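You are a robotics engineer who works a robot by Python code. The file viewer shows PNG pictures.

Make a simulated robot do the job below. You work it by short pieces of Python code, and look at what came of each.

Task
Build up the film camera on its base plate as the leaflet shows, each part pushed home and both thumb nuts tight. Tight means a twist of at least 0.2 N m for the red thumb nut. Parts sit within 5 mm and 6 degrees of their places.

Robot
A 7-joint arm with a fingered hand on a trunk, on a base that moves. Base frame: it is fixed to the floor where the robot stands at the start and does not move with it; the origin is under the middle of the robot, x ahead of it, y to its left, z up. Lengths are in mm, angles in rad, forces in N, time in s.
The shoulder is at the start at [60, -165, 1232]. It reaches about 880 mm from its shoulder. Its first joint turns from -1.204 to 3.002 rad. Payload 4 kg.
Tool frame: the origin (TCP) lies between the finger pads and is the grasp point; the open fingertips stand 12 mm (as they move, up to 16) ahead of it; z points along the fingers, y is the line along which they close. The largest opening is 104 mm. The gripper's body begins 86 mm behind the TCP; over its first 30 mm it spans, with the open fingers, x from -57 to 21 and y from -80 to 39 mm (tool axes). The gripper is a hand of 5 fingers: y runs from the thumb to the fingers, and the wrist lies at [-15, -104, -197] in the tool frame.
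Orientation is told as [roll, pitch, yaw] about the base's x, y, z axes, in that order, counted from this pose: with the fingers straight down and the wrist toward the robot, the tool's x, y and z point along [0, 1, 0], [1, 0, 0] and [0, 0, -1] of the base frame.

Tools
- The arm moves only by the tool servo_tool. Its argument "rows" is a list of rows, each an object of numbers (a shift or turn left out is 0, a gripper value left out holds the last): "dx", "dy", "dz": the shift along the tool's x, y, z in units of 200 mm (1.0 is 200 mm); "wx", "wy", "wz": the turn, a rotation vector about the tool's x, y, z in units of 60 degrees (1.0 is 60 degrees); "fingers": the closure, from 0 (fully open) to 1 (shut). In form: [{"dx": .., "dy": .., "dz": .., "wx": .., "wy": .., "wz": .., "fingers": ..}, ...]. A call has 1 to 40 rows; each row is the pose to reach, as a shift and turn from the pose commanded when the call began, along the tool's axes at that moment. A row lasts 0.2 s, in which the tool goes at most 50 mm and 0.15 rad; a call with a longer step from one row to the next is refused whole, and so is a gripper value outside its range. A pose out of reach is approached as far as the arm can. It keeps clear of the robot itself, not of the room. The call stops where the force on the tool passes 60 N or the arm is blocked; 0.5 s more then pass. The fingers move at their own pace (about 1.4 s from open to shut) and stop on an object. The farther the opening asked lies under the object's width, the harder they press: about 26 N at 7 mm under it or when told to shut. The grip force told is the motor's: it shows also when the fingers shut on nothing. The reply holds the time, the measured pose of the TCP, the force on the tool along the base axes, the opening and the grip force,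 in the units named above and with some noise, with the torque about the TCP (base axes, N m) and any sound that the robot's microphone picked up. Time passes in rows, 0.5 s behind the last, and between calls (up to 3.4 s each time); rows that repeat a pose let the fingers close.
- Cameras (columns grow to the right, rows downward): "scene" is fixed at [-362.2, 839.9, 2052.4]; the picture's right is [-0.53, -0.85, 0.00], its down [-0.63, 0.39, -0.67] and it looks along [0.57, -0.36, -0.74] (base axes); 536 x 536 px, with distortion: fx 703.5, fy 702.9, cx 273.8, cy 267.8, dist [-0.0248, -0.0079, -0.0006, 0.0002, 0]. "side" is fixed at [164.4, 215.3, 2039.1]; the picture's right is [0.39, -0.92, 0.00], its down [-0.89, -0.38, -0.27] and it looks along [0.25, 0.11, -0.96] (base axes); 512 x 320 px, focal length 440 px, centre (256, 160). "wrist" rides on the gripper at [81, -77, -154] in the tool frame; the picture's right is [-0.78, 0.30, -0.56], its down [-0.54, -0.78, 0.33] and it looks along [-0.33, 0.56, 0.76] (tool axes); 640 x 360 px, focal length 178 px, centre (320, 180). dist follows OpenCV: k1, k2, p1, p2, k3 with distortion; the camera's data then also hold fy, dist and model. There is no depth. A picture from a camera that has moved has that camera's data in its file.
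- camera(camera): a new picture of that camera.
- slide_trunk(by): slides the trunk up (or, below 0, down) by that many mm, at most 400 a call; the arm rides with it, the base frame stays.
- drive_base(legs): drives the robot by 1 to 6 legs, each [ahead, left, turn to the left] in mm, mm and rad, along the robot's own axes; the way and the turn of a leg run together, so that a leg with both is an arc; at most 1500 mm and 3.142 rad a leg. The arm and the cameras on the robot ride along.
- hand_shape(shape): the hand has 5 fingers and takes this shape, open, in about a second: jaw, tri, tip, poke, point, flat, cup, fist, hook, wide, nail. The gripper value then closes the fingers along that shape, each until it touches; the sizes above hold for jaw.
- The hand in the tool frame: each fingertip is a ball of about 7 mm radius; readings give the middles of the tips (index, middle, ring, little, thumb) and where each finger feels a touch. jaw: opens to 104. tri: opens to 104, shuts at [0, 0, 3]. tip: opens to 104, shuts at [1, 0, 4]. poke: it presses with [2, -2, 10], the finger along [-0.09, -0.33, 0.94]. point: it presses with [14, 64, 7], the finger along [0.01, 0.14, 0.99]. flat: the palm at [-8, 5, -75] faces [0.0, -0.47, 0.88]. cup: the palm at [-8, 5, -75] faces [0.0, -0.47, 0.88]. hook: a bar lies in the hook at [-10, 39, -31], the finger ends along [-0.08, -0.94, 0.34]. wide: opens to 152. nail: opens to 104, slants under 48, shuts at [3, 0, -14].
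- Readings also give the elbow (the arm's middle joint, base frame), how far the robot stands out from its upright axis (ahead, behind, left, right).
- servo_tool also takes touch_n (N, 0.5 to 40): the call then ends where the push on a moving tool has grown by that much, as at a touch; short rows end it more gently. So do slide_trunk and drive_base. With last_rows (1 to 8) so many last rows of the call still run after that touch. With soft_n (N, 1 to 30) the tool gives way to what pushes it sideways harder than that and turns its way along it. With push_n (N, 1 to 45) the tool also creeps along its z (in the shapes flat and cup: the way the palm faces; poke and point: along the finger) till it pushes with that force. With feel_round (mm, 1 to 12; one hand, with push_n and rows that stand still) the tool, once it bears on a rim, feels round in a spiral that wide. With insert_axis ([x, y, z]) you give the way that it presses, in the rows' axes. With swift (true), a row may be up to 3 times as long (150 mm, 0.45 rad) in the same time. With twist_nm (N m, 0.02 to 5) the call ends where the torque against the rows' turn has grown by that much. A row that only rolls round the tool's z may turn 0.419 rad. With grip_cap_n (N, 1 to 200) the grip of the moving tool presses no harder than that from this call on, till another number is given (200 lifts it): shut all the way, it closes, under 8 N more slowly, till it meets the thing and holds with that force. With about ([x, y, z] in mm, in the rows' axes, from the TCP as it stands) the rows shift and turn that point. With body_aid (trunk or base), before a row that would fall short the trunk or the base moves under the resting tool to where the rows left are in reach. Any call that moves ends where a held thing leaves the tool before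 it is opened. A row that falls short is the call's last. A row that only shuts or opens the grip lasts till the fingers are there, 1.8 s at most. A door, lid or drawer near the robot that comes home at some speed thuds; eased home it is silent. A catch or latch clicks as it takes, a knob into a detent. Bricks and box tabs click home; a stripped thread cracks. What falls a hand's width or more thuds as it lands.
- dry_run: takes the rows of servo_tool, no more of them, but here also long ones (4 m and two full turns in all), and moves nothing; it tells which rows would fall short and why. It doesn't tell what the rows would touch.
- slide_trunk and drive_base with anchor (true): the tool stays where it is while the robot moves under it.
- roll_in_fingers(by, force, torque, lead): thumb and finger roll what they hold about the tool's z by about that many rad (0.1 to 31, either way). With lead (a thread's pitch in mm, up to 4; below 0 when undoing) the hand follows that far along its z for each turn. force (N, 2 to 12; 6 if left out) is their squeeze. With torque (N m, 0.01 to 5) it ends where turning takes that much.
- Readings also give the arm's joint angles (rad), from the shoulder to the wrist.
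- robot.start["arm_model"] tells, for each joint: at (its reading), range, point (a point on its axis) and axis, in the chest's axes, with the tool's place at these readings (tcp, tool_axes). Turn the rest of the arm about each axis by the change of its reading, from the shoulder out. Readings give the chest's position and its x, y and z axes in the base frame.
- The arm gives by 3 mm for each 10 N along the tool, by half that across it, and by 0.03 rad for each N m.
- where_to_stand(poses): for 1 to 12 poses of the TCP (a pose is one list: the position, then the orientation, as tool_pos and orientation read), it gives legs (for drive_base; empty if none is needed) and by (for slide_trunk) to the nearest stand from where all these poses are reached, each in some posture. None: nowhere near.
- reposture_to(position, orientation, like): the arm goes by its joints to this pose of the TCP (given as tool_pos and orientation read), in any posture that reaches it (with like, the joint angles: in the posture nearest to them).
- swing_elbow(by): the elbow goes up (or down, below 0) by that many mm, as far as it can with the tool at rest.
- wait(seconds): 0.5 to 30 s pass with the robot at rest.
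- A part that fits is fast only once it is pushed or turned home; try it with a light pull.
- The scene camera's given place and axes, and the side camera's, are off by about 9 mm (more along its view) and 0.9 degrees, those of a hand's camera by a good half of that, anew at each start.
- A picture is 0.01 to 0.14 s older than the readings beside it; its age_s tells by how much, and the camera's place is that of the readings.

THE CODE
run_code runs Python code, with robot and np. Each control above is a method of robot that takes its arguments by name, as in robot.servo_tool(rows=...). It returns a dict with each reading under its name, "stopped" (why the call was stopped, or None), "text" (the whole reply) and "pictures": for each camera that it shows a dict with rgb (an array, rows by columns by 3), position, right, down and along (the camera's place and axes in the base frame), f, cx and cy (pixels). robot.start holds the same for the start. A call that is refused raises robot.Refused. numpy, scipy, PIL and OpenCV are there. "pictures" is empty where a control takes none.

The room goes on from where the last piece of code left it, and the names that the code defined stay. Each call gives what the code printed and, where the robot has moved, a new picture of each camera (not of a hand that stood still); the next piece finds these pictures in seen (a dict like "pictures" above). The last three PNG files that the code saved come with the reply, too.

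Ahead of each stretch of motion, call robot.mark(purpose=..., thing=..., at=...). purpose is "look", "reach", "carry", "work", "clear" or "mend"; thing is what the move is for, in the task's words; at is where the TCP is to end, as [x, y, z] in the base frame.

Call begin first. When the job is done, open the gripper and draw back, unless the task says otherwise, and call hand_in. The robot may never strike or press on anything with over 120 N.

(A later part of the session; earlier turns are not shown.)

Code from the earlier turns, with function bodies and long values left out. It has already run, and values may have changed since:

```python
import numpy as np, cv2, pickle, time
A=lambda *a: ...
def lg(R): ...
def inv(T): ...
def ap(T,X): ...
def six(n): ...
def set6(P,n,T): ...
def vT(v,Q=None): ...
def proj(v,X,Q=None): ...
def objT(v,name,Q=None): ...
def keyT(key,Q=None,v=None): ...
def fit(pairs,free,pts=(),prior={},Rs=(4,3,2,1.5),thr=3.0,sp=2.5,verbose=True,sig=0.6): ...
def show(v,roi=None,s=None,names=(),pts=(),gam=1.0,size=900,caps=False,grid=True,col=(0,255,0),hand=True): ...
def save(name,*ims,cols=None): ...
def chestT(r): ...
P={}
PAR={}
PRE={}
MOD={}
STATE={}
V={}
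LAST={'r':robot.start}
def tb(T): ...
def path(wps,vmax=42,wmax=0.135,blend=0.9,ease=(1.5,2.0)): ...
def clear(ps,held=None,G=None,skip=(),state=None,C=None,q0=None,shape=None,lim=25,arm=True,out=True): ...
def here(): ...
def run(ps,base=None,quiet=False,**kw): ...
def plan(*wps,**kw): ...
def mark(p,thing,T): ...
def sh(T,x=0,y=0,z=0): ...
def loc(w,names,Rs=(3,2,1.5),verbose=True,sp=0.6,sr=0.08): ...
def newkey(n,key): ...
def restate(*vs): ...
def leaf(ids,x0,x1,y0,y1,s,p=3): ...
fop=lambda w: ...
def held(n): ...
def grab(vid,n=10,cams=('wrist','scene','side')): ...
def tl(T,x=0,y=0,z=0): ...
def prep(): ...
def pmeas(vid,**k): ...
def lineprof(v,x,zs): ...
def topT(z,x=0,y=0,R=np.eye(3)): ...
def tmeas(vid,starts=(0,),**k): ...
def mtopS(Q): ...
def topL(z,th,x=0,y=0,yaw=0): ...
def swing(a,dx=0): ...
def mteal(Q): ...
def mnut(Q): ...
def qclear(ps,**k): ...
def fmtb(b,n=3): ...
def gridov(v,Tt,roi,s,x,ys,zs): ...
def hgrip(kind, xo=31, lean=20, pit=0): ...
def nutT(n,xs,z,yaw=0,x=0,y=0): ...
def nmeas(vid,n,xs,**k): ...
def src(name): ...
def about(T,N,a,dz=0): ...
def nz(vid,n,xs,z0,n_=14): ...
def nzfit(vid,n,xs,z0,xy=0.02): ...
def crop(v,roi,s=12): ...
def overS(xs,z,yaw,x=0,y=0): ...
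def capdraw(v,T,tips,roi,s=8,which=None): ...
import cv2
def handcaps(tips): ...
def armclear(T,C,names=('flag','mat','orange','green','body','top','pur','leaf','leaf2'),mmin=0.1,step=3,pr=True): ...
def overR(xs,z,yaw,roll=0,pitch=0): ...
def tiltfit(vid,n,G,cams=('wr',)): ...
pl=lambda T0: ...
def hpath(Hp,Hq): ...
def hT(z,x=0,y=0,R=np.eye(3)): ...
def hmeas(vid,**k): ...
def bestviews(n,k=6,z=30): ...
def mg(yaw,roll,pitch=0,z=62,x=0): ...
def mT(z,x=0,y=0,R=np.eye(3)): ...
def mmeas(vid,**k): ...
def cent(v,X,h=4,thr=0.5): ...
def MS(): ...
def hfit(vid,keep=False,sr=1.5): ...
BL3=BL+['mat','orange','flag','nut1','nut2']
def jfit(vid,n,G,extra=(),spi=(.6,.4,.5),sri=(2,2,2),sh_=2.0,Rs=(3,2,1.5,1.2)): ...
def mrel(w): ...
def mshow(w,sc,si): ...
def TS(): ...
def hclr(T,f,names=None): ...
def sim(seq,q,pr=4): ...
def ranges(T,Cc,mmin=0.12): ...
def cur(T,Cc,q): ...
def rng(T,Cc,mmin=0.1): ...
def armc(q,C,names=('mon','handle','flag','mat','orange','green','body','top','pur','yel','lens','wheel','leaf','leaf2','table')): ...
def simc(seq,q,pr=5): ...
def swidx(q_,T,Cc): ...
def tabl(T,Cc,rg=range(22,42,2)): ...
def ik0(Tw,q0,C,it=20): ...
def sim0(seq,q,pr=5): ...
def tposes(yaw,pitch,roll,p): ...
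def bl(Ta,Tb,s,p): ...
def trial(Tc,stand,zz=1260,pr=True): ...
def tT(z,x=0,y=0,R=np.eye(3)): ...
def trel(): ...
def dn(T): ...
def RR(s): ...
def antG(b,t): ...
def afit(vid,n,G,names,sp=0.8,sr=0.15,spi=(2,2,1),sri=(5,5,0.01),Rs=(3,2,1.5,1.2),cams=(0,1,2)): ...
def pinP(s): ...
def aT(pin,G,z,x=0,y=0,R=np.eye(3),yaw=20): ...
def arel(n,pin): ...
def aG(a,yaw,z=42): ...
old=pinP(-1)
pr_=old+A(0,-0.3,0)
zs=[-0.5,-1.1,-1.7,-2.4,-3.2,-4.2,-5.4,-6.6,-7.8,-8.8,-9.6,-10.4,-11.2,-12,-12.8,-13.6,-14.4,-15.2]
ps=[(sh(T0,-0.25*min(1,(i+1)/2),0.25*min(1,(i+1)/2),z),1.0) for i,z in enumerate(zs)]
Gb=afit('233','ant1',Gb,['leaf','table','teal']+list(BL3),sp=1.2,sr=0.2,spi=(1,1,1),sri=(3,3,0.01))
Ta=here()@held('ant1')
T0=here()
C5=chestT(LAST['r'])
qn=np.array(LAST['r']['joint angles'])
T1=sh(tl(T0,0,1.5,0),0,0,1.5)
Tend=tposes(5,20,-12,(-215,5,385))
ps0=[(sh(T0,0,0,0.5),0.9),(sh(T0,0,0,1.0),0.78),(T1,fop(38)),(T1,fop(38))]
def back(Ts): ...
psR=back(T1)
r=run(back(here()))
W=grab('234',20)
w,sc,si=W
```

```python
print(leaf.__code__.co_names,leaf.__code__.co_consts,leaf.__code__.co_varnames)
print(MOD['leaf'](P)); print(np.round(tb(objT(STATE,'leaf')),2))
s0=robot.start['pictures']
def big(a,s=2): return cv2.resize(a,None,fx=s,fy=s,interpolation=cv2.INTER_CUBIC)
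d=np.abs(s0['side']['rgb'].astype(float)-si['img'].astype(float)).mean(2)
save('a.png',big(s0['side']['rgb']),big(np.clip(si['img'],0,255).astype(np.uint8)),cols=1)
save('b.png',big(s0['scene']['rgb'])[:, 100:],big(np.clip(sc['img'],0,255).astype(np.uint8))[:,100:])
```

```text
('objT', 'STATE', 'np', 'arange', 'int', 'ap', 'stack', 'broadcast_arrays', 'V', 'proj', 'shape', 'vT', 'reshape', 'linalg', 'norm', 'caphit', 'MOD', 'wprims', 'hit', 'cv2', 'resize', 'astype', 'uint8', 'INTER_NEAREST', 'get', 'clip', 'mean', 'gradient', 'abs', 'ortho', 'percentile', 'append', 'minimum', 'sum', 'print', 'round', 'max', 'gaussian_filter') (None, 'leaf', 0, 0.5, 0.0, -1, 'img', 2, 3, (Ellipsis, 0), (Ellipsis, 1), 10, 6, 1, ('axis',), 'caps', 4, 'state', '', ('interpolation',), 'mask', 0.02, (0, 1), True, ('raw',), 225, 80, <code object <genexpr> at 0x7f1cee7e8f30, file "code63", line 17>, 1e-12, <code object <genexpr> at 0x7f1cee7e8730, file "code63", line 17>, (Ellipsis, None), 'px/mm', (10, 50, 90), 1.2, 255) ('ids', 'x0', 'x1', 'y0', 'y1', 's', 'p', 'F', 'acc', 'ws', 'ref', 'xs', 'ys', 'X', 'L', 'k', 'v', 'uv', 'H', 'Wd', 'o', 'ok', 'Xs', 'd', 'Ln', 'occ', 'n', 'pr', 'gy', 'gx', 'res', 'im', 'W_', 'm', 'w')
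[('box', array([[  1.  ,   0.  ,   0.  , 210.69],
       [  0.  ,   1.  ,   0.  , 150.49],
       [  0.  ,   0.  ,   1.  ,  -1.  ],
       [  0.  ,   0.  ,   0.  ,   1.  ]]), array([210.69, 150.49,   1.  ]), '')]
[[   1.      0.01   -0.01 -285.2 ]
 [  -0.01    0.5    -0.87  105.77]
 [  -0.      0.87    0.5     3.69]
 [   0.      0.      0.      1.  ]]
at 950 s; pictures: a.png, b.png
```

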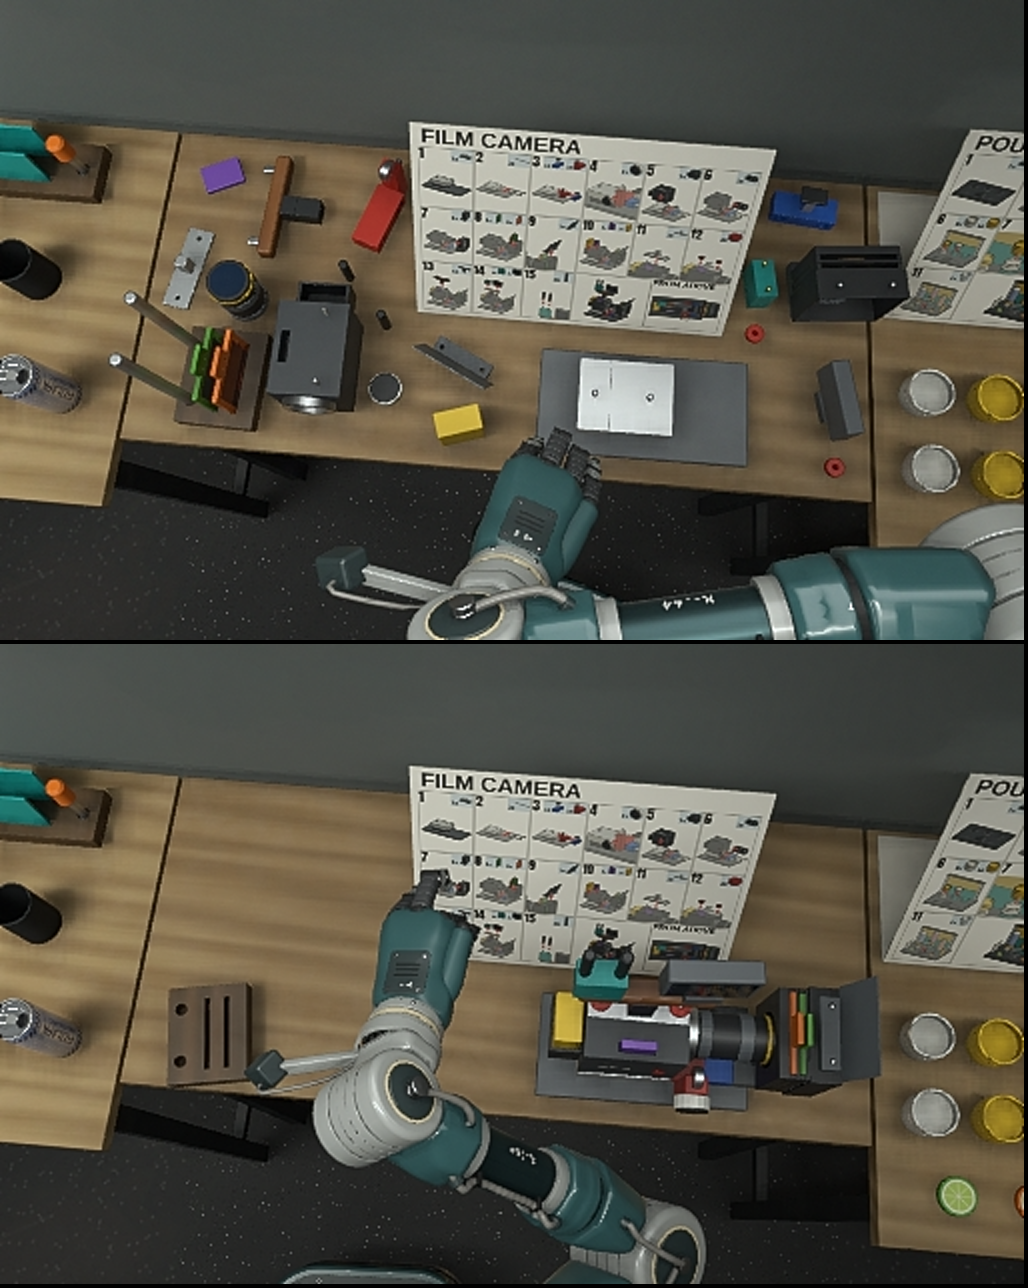

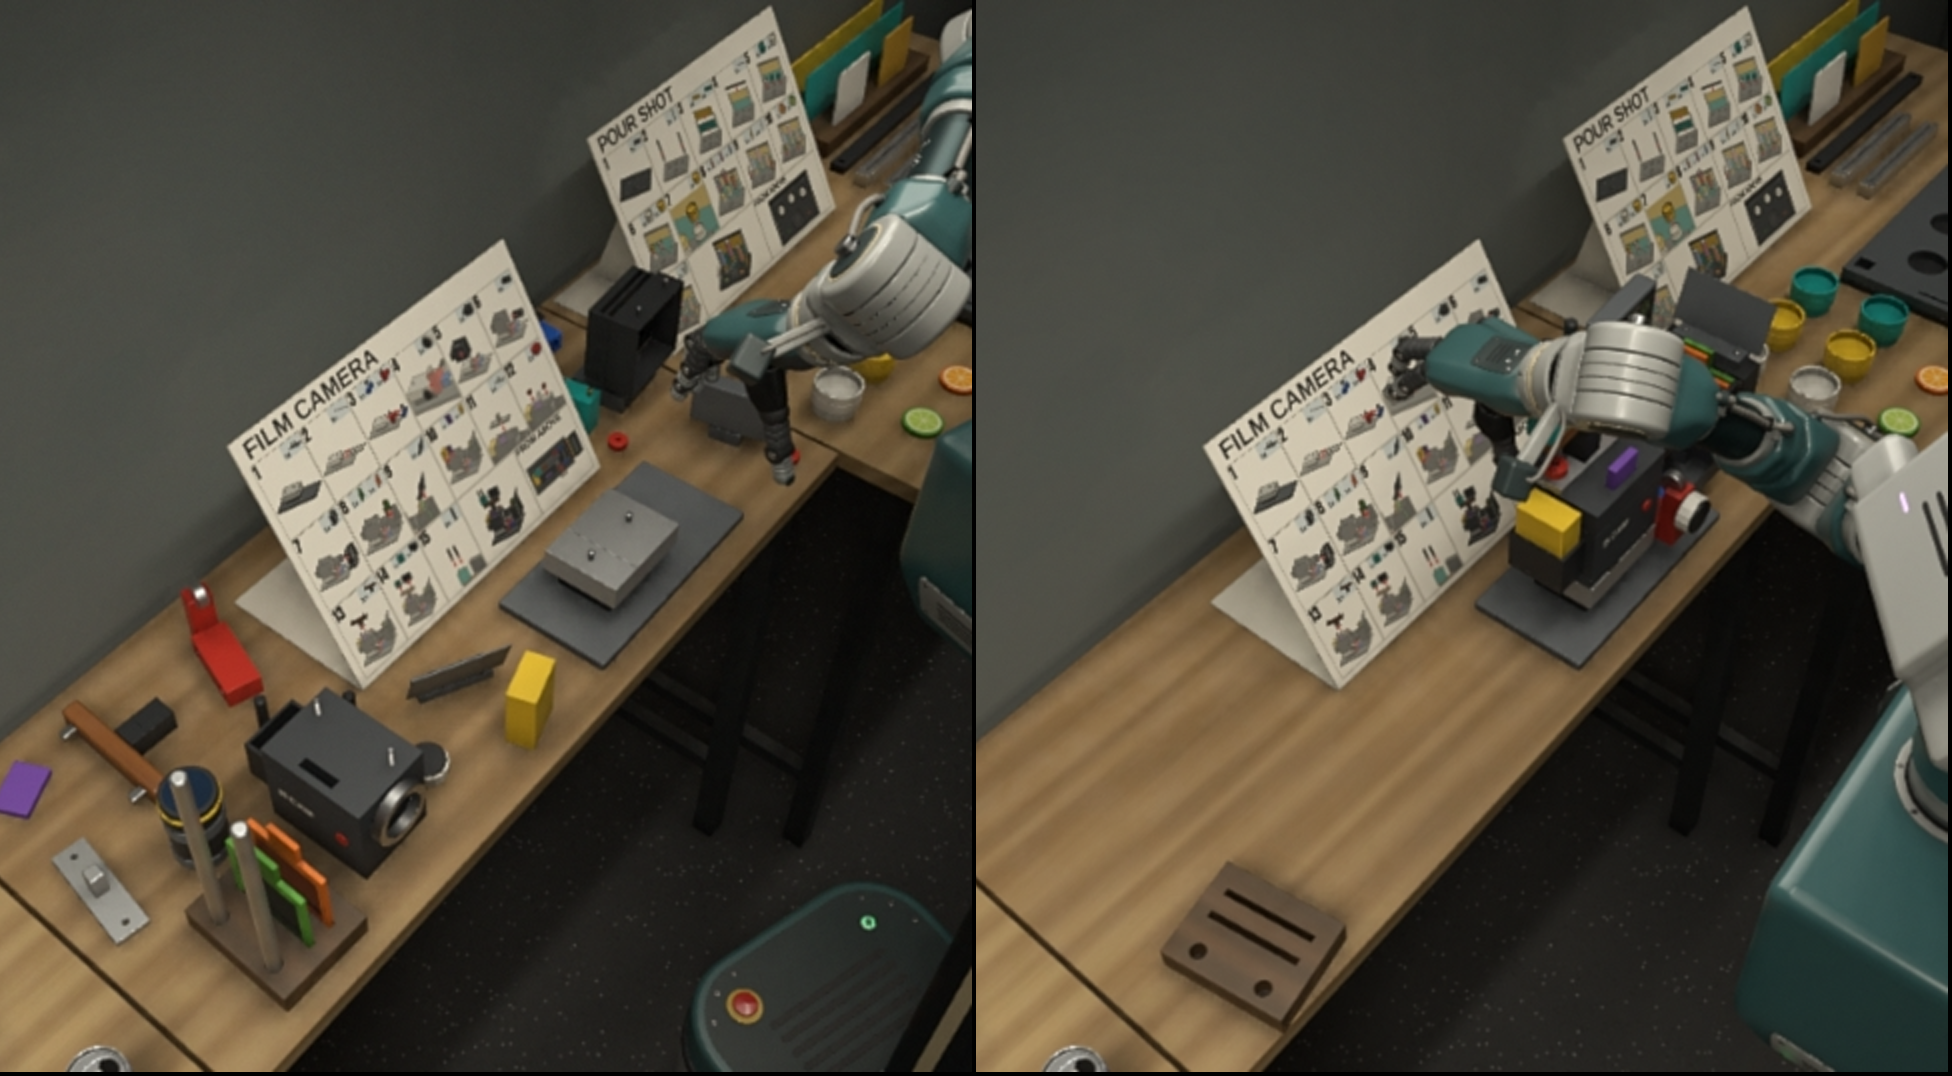

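```python
ids=[k for k in V if k.startswith('wr')]
try:
    im=leaf(ids,200,421,0,95,8)
    save('a.png',im)
    im2=leaf(ids,0,210,0,95,8); save('b.png',im2)
    im3=leaf(ids,0,421,85,270,4); save('c.png',im3)
except Exception as e:
    import traceback; traceback.print_exc()
```

```text
Python died in this piece (out of memory, or a crash in a library). The names are as they were before it; the robot is as its last call left it.
at 950 s; pictures: none, as the robot has not moved
```

```python
F=objT(STATE,'leaf')
def bestfor(x,y,k=8):
    X=ap(F,A(x,y,0)); out=[]
    for kk,v in V.items():
        if not kk.startswith('wr'): continue
        try:
            Tc=vT(v); d=X-Tc[:3,3]; z=d@Tc[:3,2]
            if z<20: continue
            uv=proj(v,np.array([X,X+F[:3,0],X+F[:3,1]]))
            if not(30<uv[0,0]<330 and 25<uv[0,1]<335): continue
            J=np.c_[uv[1]-uv[0],uv[2]-uv[0]]; out.append((np.linalg.svd(J)[1].min(),kk))
        except Exception: pass
    return sorted(out)[::-1][:k]
b=bestfor(300,45); print(b)
im=leaf([k for s_,k in b],205,421,0,92,7); save('a.png',im)
```

```text
[(np.float64(0.9113223487341322), 'wr42'), (np.float64(0.9103216272087822), 'wr43'), (np.float64(0.8583123330639082), 'wr38'), (np.float64(0.8421668972181625), 'wr44'), (np.float64(0.8331008258425713), 'wr39'), (np.float64(0.826992850308307), 'wr45'), (np.float64(0.8223719523118905), 'wr83'), (np.float64(0.8181339936015675), 'wr84')]
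px/mm [0.94 1.18 1.45]
at 950 s; pictures: a.png
```

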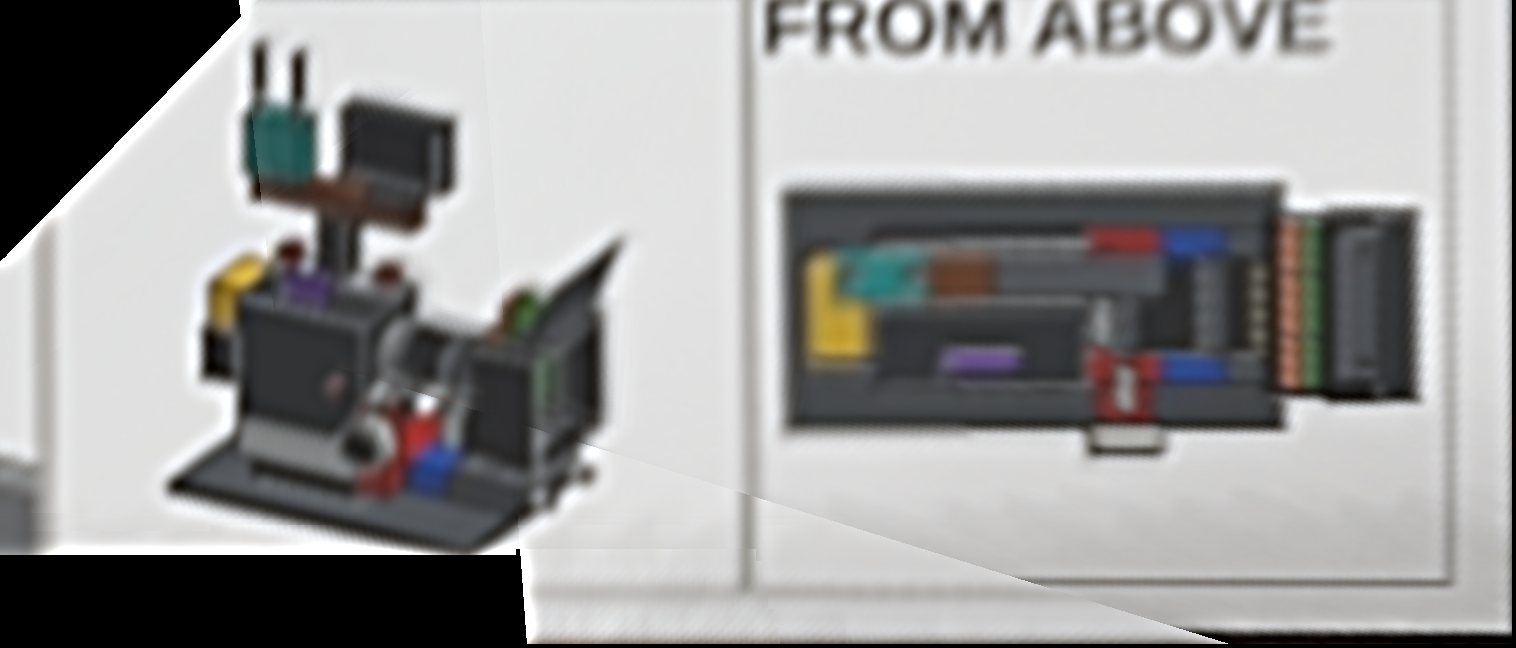

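```python
Bb=tb(objT(STATE,'base')); print('base',np.round(Bb[:3,3],1),round(np.degrees(np.arctan2(Bb[1,0],Bb[0,0])),2),[ (np.round(p[1][:3,3],1),np.round(p[2],1)) for p in MOD['base'](P)[:1]])
Bd=tb(objT(STATE,'body')); print('body',np.round(Bd[:3,3],1),round(np.degrees(np.arctan2(Bd[1,0],Bd[0,0])),2))
def ext(n):
    T=inv(objT(STATE,'base'))@objT(STATE,n); X=np.vstack([ap(T@M,np.array([[a,b,c] for a in(-1,1) for b in(-1,1) for c in(-1,1)])*h) for k,M,h,f in MOD[n](P)]); return X[:,0].min(),X[:,0].max()
b0,b1=ext('base'); px=lambda x:785+(x-b0)/(b1-b0)*500
for n in ('yel','teal','mon','pur','red','blue','orange','green','flag'): e=ext(n); print(n,np.round(px(e[0])),np.round(px(e[1])))
vv=[V['si234'],V['sc234'],V['wr234']]; restate(*vv)
for n in ('mat','flag','wheel','red','blue','lens','pur','yel','mon','teal','ant1','ant2'):
    k0=STATE[n]; T0_=objT(STATE,n); newkey(n,n+'Chk'); restate(*vv); ks=six(n+'Chk')
    pr={k:(P[k],2.0 if i<3 else 1.5) for i,k in enumerate(ks)}
    try:
        fit([(v,[n]) for v in vv],list(pr),prior=pr,Rs=(2,1.5),sp=1.5,verbose=False)
        T1_=objT(STATE,n); print(n,'shift',np.round(tb(T1_)[:3,3]-tb(T0_)[:3,3],1),'turn %.1f'%np.degrees(np.linalg.norm(lg(inv(T0_)@T1_))),'| in body',np.round((inv(objT(STATE,'body'))@T1_)[:3,3],1),np.round(np.degrees(lg(inv(objT(STATE,'body'))@T1_)),1) if n in('teal','mon') else np.round(np.degrees((inv(objT(STATE,'body'))@T1_)[:2,2]),1))
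    except Exception as e: print(n,'ERR',e)
    STATE[n]=k0
print('handle in body',np.round((inv(objT(STATE,'body'))@keyT('handleF'))[:3,3],1))
```

```text
base [ 0.8 -3.8  0. ] -0.14 [(array([29.6,  0. ,  5.7]), array([138. ,  69.2,   5.7]))]
body [ 0.7 -3.4 69. ] -0.14
yel 810.0 867.0
teal 833.0 929.0
mon 995.0 1169.0
pur 946.0 1016.0
red 1090.0 1162.0
blue 1161.0 1228.0
orange 1293.0 1306.0
green 1313.0 1326.0
flag 1349.0 1430.0
mat shift [ 1.  -0.4 -0.7] turn 0.1 | in body [160.2  -0.2 -29.1] [0.7 0.1]
flag shift [ 0.5 -0.1  0.5] turn 1.0 | in body [216.   -0.4 118.7] [0.6 0.5]
wheel shift [ 1.3 -3.5 -0.4] turn 0.8 | in body [ 81.3 -68.8  20.2] [  0.2 -57.3]
red shift [ 0.6 -0.2 -0.5] turn 1.5 | in body [ 80.6  -0.3 -29.1] [ 0.4 -1.3]
blue shift [-0.  -0.3 -0.1] turn 0.1 | in body [117.7  -0.4 -28.9] [-0.   0.1]
lens shift [ 0.2 -1.1  0.7] turn 0.3 | in body [61.1 -1.1 69.4] [57.3  0. ]
pur shift [-0.5  0.5 -0.8] turn 1.2 | in body [ -0.4 -26.9 107.6] [ -0.5 -57.3]
yel shift [1.4 0.6 1.2] turn 2.0 | in body [-77.    0.5  28.3] [-2.  -0.4]
mon shift [-0.7  1.1  0.1] turn 1.7 | in body [ 54.5  21.2 195.9] [  -0.2    2.  -175.9]
teal shift [-0.8 -0.4 -1. ] turn 0.8 | in body [-56.2  15.1 194.8] [-1.8  0.6  1.5]
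ant1 shift [ 0.  -0.3 -0. ] turn 0.2 | in body [-73.4  16.2 250.8] [-0.3  0.2]
ant2 shift [-0.7  1.2 -0.2] turn 0.9 | in body [-37.6  17.9 251. ] [ 0.5 -0.4]
handle in body [  0.2  18.6 116.7]
at 950 s; pictures: none, as the robot has not moved
```

```python
b=bestfor(365,40,10); print([(round(s_,2),k) for s_,k in b])
ims={}
for s_,k in b[:6]:
    ims[k]=leaf([k],310,415,22,72,12)
save('a.png',*[cv2.resize(i,None,fx=0.75,fy=0.75,interpolation=cv2.INTER_AREA) for i in ims.values()],cols=2)
for n in ('yel','teal','pur','red','blue','wheel','orange','green','lens','mat','flag','body'): print(n,np.round(ext(n),1))
```

```text
[(np.float64(0.95), 'wr84'), (np.float64(0.92), 'wr140'), (np.float64(0.91), 'wr139'), (np.float64(0.85), 'wr141'), (np.float64(0.85), 'wr43'), (np.float64(0.85), 'wr42'), (np.float64(0.78), 'wr38'), (np.float64(0.76), 'wr44'), (np.float64(0.76), 'wr39'), (np.float64(0.75), 'wr45')]
px/mm [1.14 1.27 1.42]
Traceback (most recent call last):
  File "code475", line 4, in <module>
    ims[k]=leaf([k],310,415,22,72,12)
           ~~~~^^^^^^^^^^^^^^^^^^^^^^
  File "code63", line 17, in leaf
    W_=sum(w for im,w in L)+1e-12; m=sum(im*w[...,None] for im,w in L)/W_[...,None]
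                                                                       ~~^^^^^^^^^^
TypeError: 'float' object is not subscriptable
at 950 s; pictures: none, as the robot has not moved
```

```python
F=objT(STATE,'leaf')
def rectv(k,x0=310,x1=415,y0=22,y1=72,s=9):
    v=V[k]; xs=x0+(np.arange(int((x1-x0)*s))+.5)/s; ys=y1-(np.arange(int((y1-y0)*s))+.5)/s
    X=ap(F,np.stack(np.broadcast_arrays(xs[None],ys[:,None],0.0),-1).reshape(-1,3)); uv=proj(v,X).reshape(len(ys),len(xs),2).astype(np.float32)
    im=cv2.remap(v['img'].astype(np.float32),uv[...,0]-0.5,uv[...,1]-0.5,cv2.INTER_CUBIC)
    return np.clip(im,0,255)
b=bestfor(365,40,24); print([(round(float(s_),2),k) for s_,k in b])
ims={k:rectv(k) for s_,k in b}
tiles=[]
for k,i in ims.items():
    t=cv2.resize((255*(i/255)**0.7).astype(np.uint8),None,fx=0.5,fy=0.5,interpolation=cv2.INTER_AREA); cv2.putText(t,k,(4,14),0,0.5,(255,0,0),1); tiles.append(t)
save('a.png',*tiles,cols=4)
for n in ('yel','teal','pur','red','blue','wheel','orange','green','lens','mat','flag','body','base'): print(n,np.round(ext(n),1))
```

```text
[(0.95, 'wr84'), (0.92, 'wr140'), (0.91, 'wr139'), (0.85, 'wr141'), (0.85, 'wr43'), (0.85, 'wr42'), (0.78, 'wr38'), (0.76, 'wr44'), (0.76, 'wr39'), (0.75, 'wr45'), (0.75, 'wr40'), (0.75, 'wr41'), (0.74, 'wr83'), (0.74, 'wr46'), (0.73, 'wr82'), (0.73, 'wr81'), (0.72, 'wr11'), (0.72, 'wr12'), (0.72, 'wr13'), (0.71, 'wr14'), (0.71, 'wr151'), (0.71, 'wr150'), (0.71, 'wr16'), (0.69, 'wr17')]
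yel [-94.4 -62.9]
teal [-81.9 -28.6]
pur [-19.3  19.3]
red [59.9 99.9]
blue [ 99.3 135.9]
wheel [ 57.6 102.2]
orange [172.1 179.2]
green [183.1 190.2]
lens [ 60.8 164.5]
mat [137.1 230.4]
flag [203.1 247.5]
body [-98.3  71.3]
base [-108.4  167.7]
at 950 s; pictures: a.png
```

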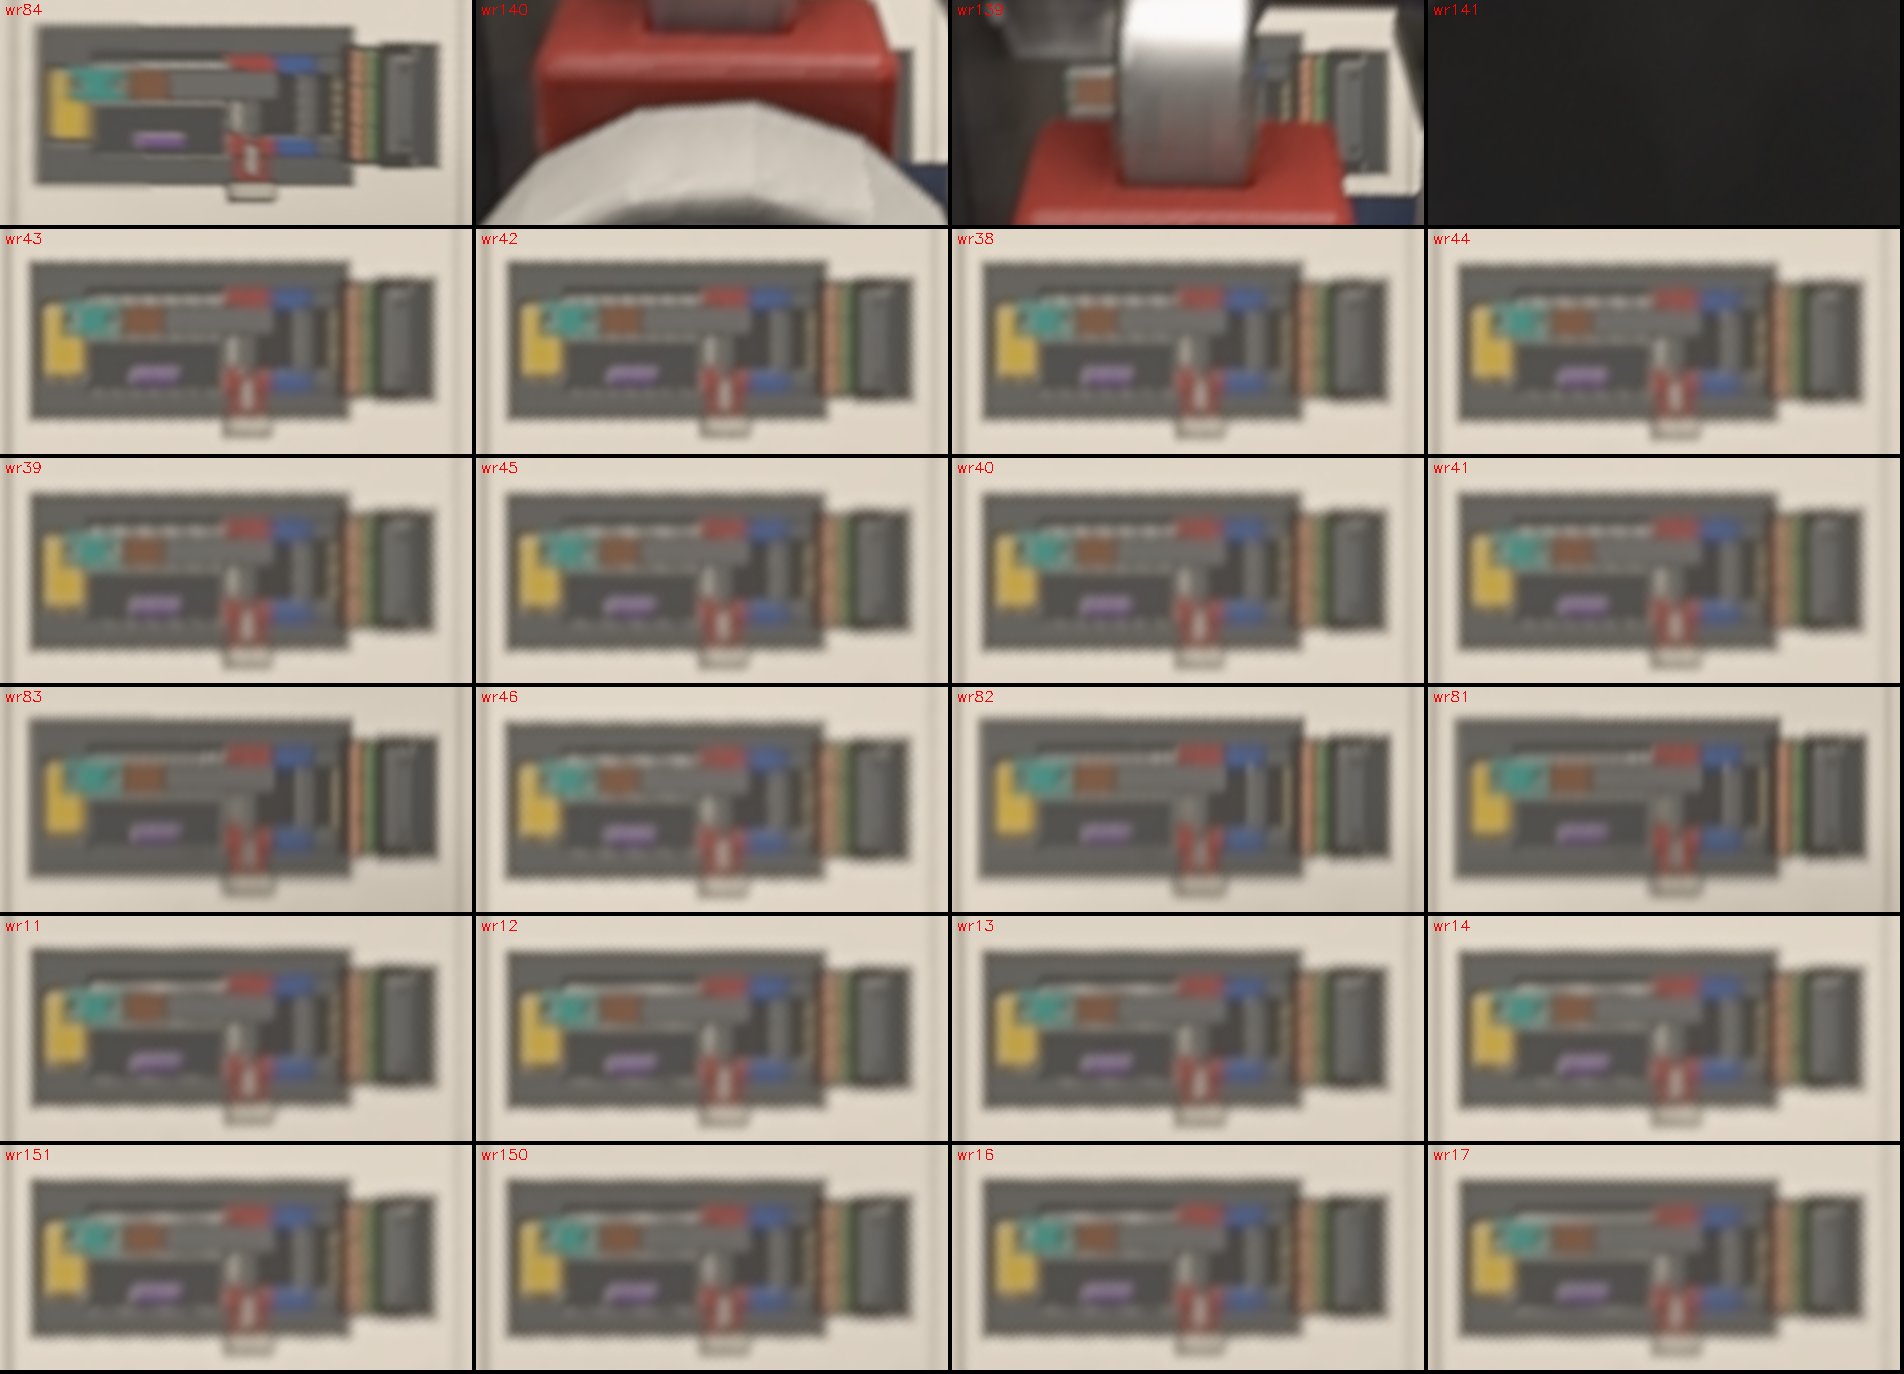

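```python
def cen(p,x0,x1):
    x=np.arange(len(p)); s=(x>=x0)&(x<x1); q=p[s]-np.percentile(p[s],15); q=np.clip(q-0.35*q.max(),0,None); return (q*x[s]).sum()/q.sum()
def edge(p,x0,x1):
    s=p[x0:x1]; lo,hi=np.median(s[:8]),np.median(s[-8:]); m=(lo+hi)/2; i=np.where((s[:-1]-m)*(s[1:]-m)<=0)[0][0]; return x0+i+(m-s[i])/(s[i+1]-s[i])
known={'bl':-108.4,'yel':-78.2,'pur':-0.2,'red':80.3,'blue':117.6,'br':167.7}
res=[]
for k in ('wr84','wr43','wr42','wr38','wr44','wr39','wr45','wr83','wr82','wr81','wr11','wr13','wr151','wr16'):
    im=ims[k]; R_,G_,B_=im[...,0],im[...,1],im[...,2]; L=im.mean(2)
    y0=int(edge(L[:,300:400].mean(1),20,110))
    row=lambda a,y1,y2:a[y0+y1:y0+y2].mean(0)
    m={'bl':edge(row(L,150,280),35,95),'br':edge(row(L,8,22),665,745),'yel':cen(row(R_+G_-2*B_,170,205),60,200),'pur':cen(row(B_+R_-2*G_,212,236),230,400),'red':cen(row(R_-G_,60,80),420,580),'blue':cen(row(B_-R_,60,80)+row(B_-R_,230,250),520,660),
       'orange':cen(row(R_-B_,80,230),685,735),'green':cen(row(2*G_-R_-B_,80,230),715,770),'flag':edge(row(L,80,230),840,905)}
    c=np.polyfit([m[n] for n in known],list(known.values()),1); o={n:np.polyval(c,x) for n,x in m.items()}; res.append(list(o.values()))
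    print(k,{n:round(float(x),1) for n,x in o.items()})
print(np.round(np.median(res,0),1)); print('mine orange 175.7 green 186.7 flag end 247.5')
```

```text
wr84 {'bl': -108.0, 'br': 167.8, 'yel': -78.1, 'pur': -0.5, 'red': 78.8, 'blue': 118.8, 'orange': 171.3, 'green': 184.3, 'flag': 241.0}
wr43 {'bl': -108.8, 'br': 167.5, 'yel': -78.0, 'pur': 0.4, 'red': 79.5, 'blue': 118.2, 'orange': 171.1, 'green': 184.5, 'flag': 240.2}
wr42 {'bl': -108.7, 'br': 167.3, 'yel': -78.2, 'pur': 0.4, 'red': 79.5, 'blue': 118.5, 'orange': 171.0, 'green': 184.4, 'flag': 240.1}
wr38 {'bl': -108.8, 'br': 167.4, 'yel': -78.1, 'pur': 0.6, 'red': 79.4, 'blue': 118.3, 'orange': 171.0, 'green': 185.1, 'flag': 239.8}
wr44 {'bl': -108.6, 'br': 167.5, 'yel': -78.0, 'pur': -0.0, 'red': 80.0, 'blue': 118.0, 'orange': 171.1, 'green': 185.1, 'flag': 239.9}
wr39 {'bl': -108.9, 'br': 167.4, 'yel': -78.3, 'pur': 0.9, 'red': 79.6, 'blue': 118.1, 'orange': 171.1, 'green': 185.0, 'flag': 239.9}
wr45 {'bl': -108.8, 'br': 167.3, 'yel': -78.1, 'pur': 0.6, 'red': 79.2, 'blue': 118.6, 'orange': 171.2, 'green': 185.2, 'flag': 239.8}
wr83 {'bl': -108.9, 'br': 167.8, 'yel': -77.8, 'pur': 0.3, 'red': 79.7, 'blue': 117.7, 'orange': 170.9, 'green': 183.2, 'flag': 240.3}
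wr82 {'bl': -109.1, 'br': 167.7, 'yel': -77.8, 'pur': 0.6, 'red': 79.7, 'blue': 117.6, 'orange': 170.9, 'green': 183.3, 'flag': 240.1}
wr81 {'bl': -109.0, 'br': 167.7, 'yel': -77.8, 'pur': 0.6, 'red': 79.7, 'blue': 117.6, 'orange': 170.9, 'green': 183.3, 'flag': 240.2}
wr11 {'bl': -108.5, 'br': 167.1, 'yel': -78.2, 'pur': 0.1, 'red': 79.4, 'blue': 118.9, 'orange': 170.8, 'green': 185.0, 'flag': 239.7}
wr13 {'bl': -108.7, 'br': 167.0, 'yel': -78.2, 'pur': 0.1, 'red': 80.2, 'blue': 118.4, 'orange': 170.7, 'green': 185.1, 'flag': 239.4}
wr151 {'bl': -108.9, 'br': 167.2, 'yel': -78.5, 'pur': 1.5, 'red': 79.1, 'blue': 118.4, 'orange': 170.9, 'green': 185.2, 'flag': 239.7}
wr16 {'bl': -108.6, 'br': 167.1, 'yel': -78.2, 'pur': 0.1, 'red': 79.6, 'blue': 118.8, 'orange': 170.9, 'green': 185.1, 'flag': 239.4}
[-108.8  167.4  -78.1    0.4   79.6  118.3  170.9  185.   239.9]
mine orange 175.7 green 186.7 flag end 247.5
at 950 s; pictures: none, as the robot has not moved
```

```python
Bs=objT(STATE,'base')
for n in ('mat','flag','orange','green','blue','lens','rod1','rod2'):
    T=inv(Bs)@objT(STATE,n); print(n,STATE[n],np.round(T[:3,3],1),np.round(np.degrees(lg(T)),2))
    if n in('mat','flag','orange','blue'):
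        for k,M,h,f in MOD[n](P): print('    ',k,np.round(M[:3,3],1),np.round(h,1),np.round(np.degrees(lg(M)),1),f)
print([ (k,[round(P[a],2) for a in six(k)]) for k in ('mat1','matF','blue1','blueF','red1','redF')])
def topimg(k,s=4):
    im=ims[k]; L=im.mean(2); y0=edge(L[:,300:400].mean(1),20,110); y1=edge(L[:,150:300].mean(1),340,410)
    R_,G_,B_=im[...,0],im[...,1],im[...,2]; row=lambda a,ya,yb:a[int(y0)+ya:int(y0)+yb].mean(0)
    xl=edge(row(L,150,280),35,95); xr=edge(row(L,8,22),665,745)
    xs=np.arange(-120,260,1/s); ys=np.arange(90,-100,-1/s)
    mx=xl+(xs+108.6)/(167.5+108.6)*(xr-xl); my=y0+(69.2-ys)/138.4*(y1-y0)
    return cv2.remap(im.astype(np.float32),*[a.astype(np.float32) for a in np.meshgrid(mx,my)],cv2.INTER_CUBIC),(xr-xl)/276.1,(y1-y0)/138.4
tt=[topimg(k) for k in ('wr84','wr83','wr82','wr42','wr43')]; print([(round(a,3),round(b_,3)) for _,a,b_ in tt])
im=np.mean([t[0]/t[0].mean() for t in tt[:3]],0)*100; im=(255*np.clip(im/im.max(),0,1)**0.6).astype(np.uint8); ov=im.copy()
for n in ('mat','flag','orange','green','blue','red','pur','yel','teal','mon'):
    T=inv(Bs)@objT(STATE,n)
    for k,M,h,f in MOD[n](P):
        X=ap(T@M,np.array([[a,b_,c] for a in(-1,1) for b_ in(-1,1) for c in(-1,1)])*h); p=np.c_[(X[:,0]+120)*4,(90-X[:,1])*4].astype(np.int32)
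        cv2.polylines(ov,[cv2.convexHull(p)],True,(0,255,0) if n!='flag' else (255,0,255),1)
save('a.png',im,ov,cols=1)
```

```text
mat matF [159.1   0.6  40.6] [ 0.    0.69 -0.  ]
     box [16.5  0.  93.2] [16.5 52.3 50.5] [0. 0. 0.] 
     box [51.3  0.  93.4] [18.3 55.4 52.6] [0. 0. 0.] 
     box [15.9  0.  12.1] [37.9 44.9 12.1] [0. 0. 0.] 
     cyl [ 55.7 -32.1 152.5] [2.3 2.3 6.5] [0. 0. 0.] s
     cyl [ 55.7  32.1 152.5] [2.3 2.3 6.5] [0. 0. 0.] s
     box [ 15.3   0.  143.6] [ 3.3 47.4  0. ] [0. 0. 0.] 
     box [ 26.2   0.  143.6] [ 3.3 47.4  0. ] [0. 0. 0.] 
     cyl [-22.  -30.   11.8] [7.9 7.9 0. ] [ 0. 90.  0.] s
     cyl [ 53.8 -30.   11.8] [7.9 7.9 0. ] [ 0. 90.  0.] s
     cyl [-22.   30.   11.8] [7.9 7.9 0. ] [ 0. 90.  0.] s
     cyl [53.8 30.  11.8] [7.9 7.9 0. ] [ 0. 90.  0.] s
flag flagF [215.4   0.1 187.2] [ 0.    0.69 -0.  ]
     box [0.7 0.  4.6] [13.  43.1  4.6] [0. 0. 0.] 
     box [20.2  0.  38. ] [ 1.2 55.2 29.7] [ 0.  19.7  0. ] 
     cyl [  1.  -32.1   9.2] [3. 3. 0.] [0. 0. 0.] s
     cyl [ 1.  32.1  9.2] [3. 3. 0.] [0. 0. 0.] s
orange orangeF [176.1   0.6 185.8] [ 0.    0.69 -0.  ]
     box [  0.    0.  -48.8] [ 2.8 46.6 48.8] [0. 0. 0.] 
     box [ 0.  0. 12.] [ 2.8 17.5 12. ] [0. 0. 0.] 
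green greenF [187.1   0.6 185.7] [ 0.    0.69 -0.  ]
blue blueF [117.6   0.3  40.2] [0. 0. 0.]
     box [ 0.  0. 12.] [18.3 43.8 12. ] [0. 0. 0.] 
     box [ 0.   0.  41.6] [ 6.1  6.5 17.6] [0. 0. 0.] s
     box [ 0.   0.  61.4] [11.7 17.6  2.1] [0. 0. 0.] 
     cyl [-18.3 -30.   11.8] [7.9 7.9 0. ] [ 0. 90.  0.] s
     cyl [ 18.3 -30.   11.8] [7.9 7.9 0. ] [ 0. 90.  0.] s
     cyl [-18.3  30.   11.8] [7.9 7.9 0. ] [ 0. 90.  0.] s
     cyl [18.3 30.  11.8] [7.9 7.9 0. ] [ 0. 90.  0.] s
lens lensF [ 60.8   0.4 137.6] [ 0. 90.  0.]
rod1 rod1F [228.4  30.9  50.3] [0.   0.78 0.3 ]
rod2 rod2F [227.7 -29.3  51.4] [0.   0.41 0.24]
[('mat1', [175.3, 0.6, 40.3, 0.0, 0.0, 0.0]), ('matF', [159.11, 0.6, 40.58, 0.0, 0.69, 0.0]), ('blue1', [117.19, 0.3, 40.12, -0.4, 0.57, 0.18]), ('blueF', [117.6, 0.3, 40.2, 0.0, 0.0, 0.0]), ('red1', [79.49, 0.43, 40.27, 0.51, 0.81, 0.33]), ('redF', [79.9, 0.3, 40.4, 0.0, 0.0, 0.0])]
[(np.float64(2.312), np.float64(2.31)), (np.float64(2.355), np.float64(2.308)), (np.float64(2.371), np.float64(2.326)), (np.float64(2.328), np.float64(2.303)), (np.float64(2.328), np.float64(2.301))]
at 950 s; pictures: a.png
```

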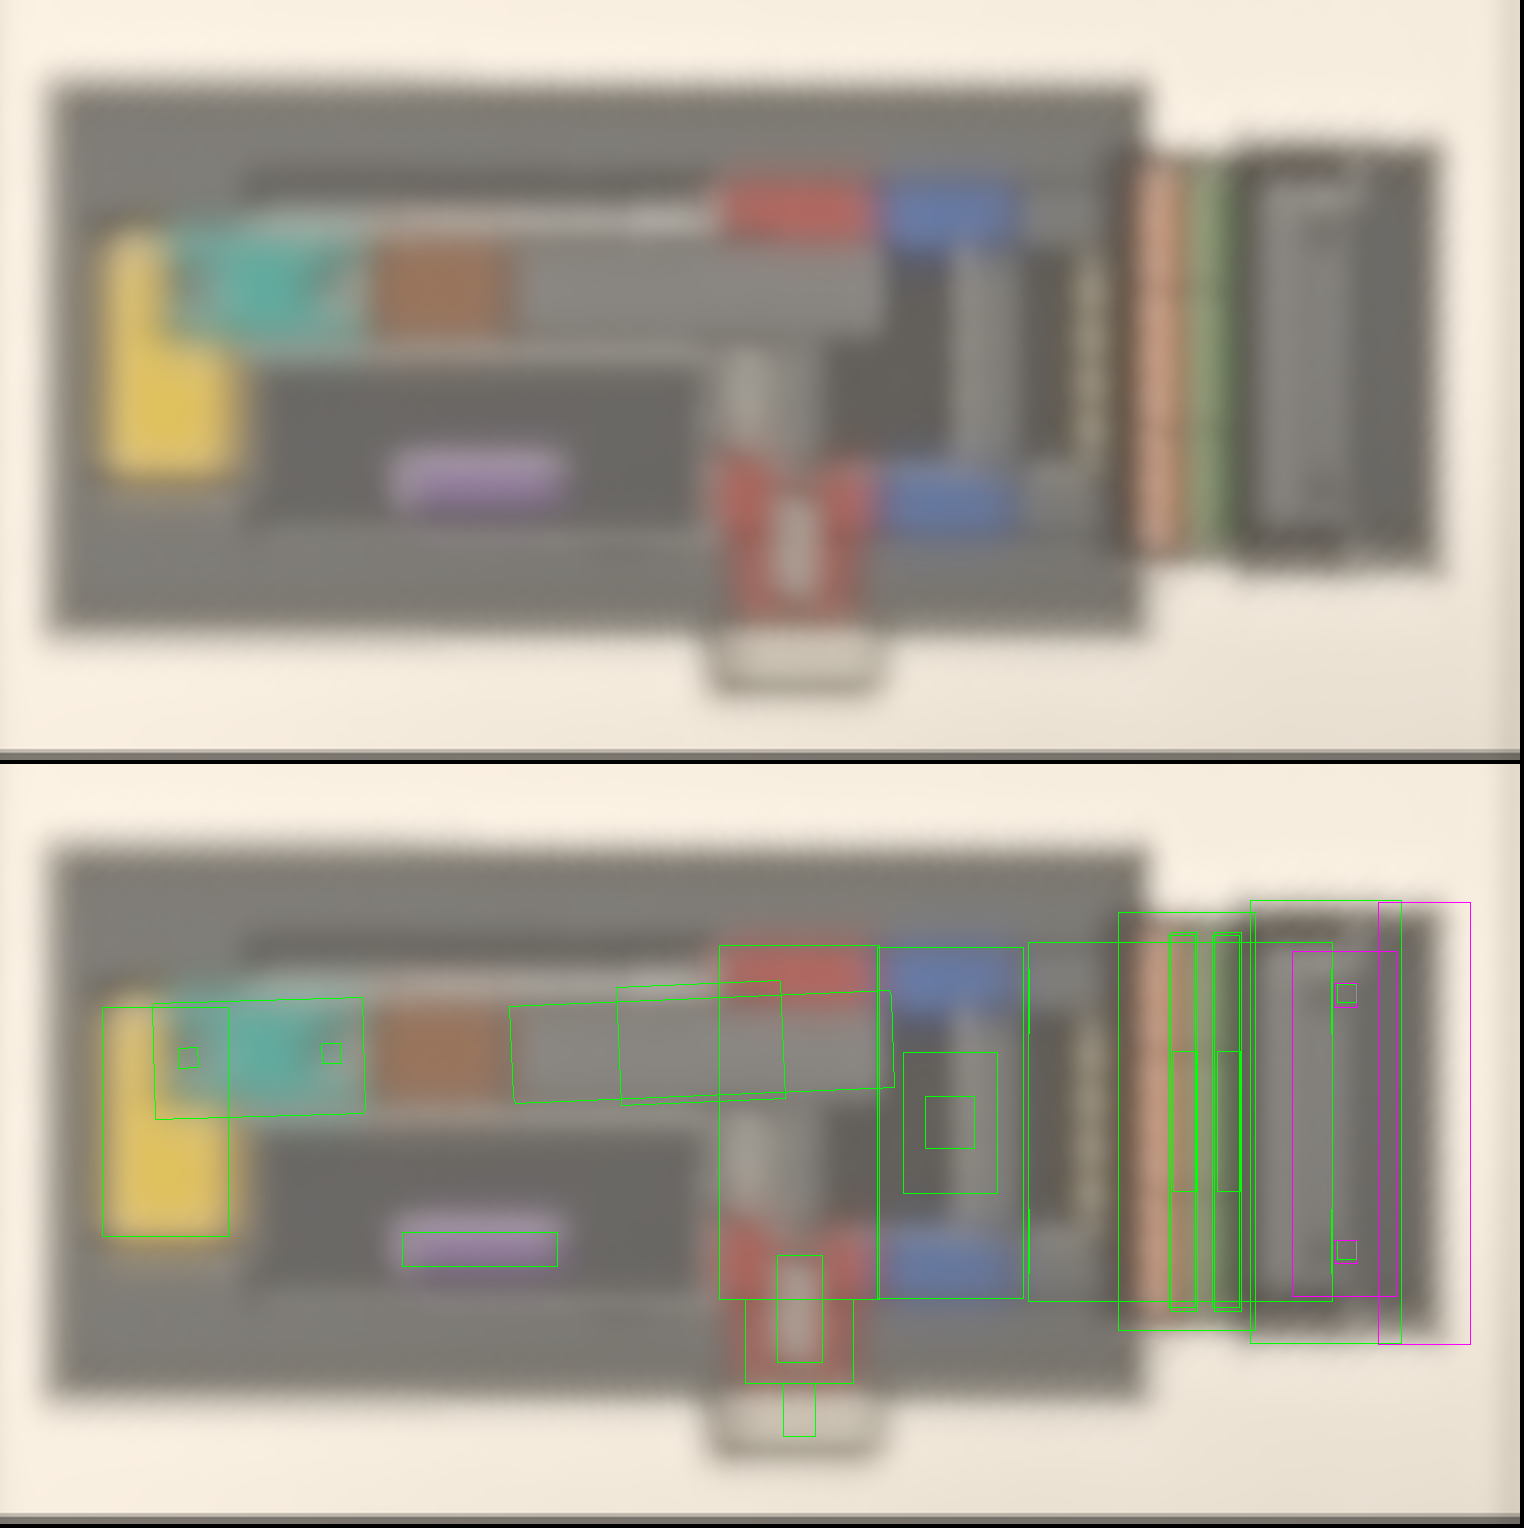

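```python
def vid_num(k):
    import re
    m=re.match(r'wr(\d+)',k); return int(m.group(1)) if m else -1
cands=[]
for side in (-1,1):
    X=ap(Bs,A(136.5,side*42,63))
    for k,v in V.items():
        if vid_num(k)<88: continue
        try:
            Tc=vT(v); d=X-Tc[:3,3]; z=d@Tc[:3,2]
            if z<20: continue
            uv=proj(v,np.array([X,X+Bs[:3,0]]))
            if not(8<uv[0,0]<632 and 8<uv[0,1]<352): continue
            if 'mask' in v and v['mask'][int(uv[0,1]),int(uv[0,0])] != v['mask'][20,20]: continue
            c=ap(inv(Bs),Tc[:3,3])
            if c[1]*side<35: continue
            cands.append((float(np.linalg.norm(uv[1]-uv[0])),k,side,uv[0],np.round(c)))
        except Exception as e: pass
cands.sort(key=lambda a:-a[0]); 
for c in cands[:24]: print(round(c[0],2),c[1],c[2],np.round(c[3]),c[4])
tiles=[]
for res_,k,side,uv,c in cands[:20]:
    v=V[k]; t=show(v,(uv[0]-30,uv[1]-22,uv[0]+30,uv[1]+22),s=6,gam=0.5,grid=False); cv2.putText(t,k,(4,14),0,0.5,(255,255,0),1); tiles.append(t)
save('a.png',*tiles,cols=5)
```

```text
2.08 wr157 -1 [189.  49.] [ 206. -144.  164.]
2.06 wr156 -1 [189.  48.] [ 207. -144.  164.]
1.78 wr155 -1 [188.  75.] [ 206. -143.  184.]
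1.13 wr151 -1 [273. 189.] [ 110. -110.  210.]
1.13 wr150 -1 [273. 189.] [ 110. -110.  210.]
1.02 wr142 -1 [210. 318.] [  79. -105.  389.]
0.92 wr174 -1 [214. 299.] [  65. -108.  342.]
0.89 wr173 -1 [213. 297.] [  67. -108.  354.]
0.87 wr172 -1 [211. 296.] [  70. -109.  363.]
0.84 wr154 -1 [116. 171.] [ 293. -109.  439.]
0.74 wr112 -1 [225. 239.] [112. -81. 355.]
0.73 wr177 -1 [265. 305.] [ 25. -95. 351.]
0.71 wr106 -1 [234. 242.] [ 94. -80. 355.]
0.66 wr113 -1 [220. 241.] [112. -82. 398.]
0.62 wr210 1 [227.  96.] [314.  74. 211.]
0.61 wr176 -1 [292. 298.] [ -9. -80. 351.]
0.61 wr175 -1 [291. 298.] [ -8. -80. 355.]
0.58 wr169 1 [311. 136.] [294.  57. 198.]
0.57 wr211 1 [260.  56.] [302.  76. 145.]
0.57 wr212 1 [260.  56.] [302.  76. 144.]
0.57 wr111 -1 [220. 236.] [110. -60. 454.]
0.56 wr102 -1 [224. 246.] [ 93. -77. 452.]
0.56 wr101 -1 [222. 244.] [ 96. -80. 452.]
0.56 wr100 -1 [222. 243.] [ 95. -80. 452.]
at 950 s; pictures: a.png
```

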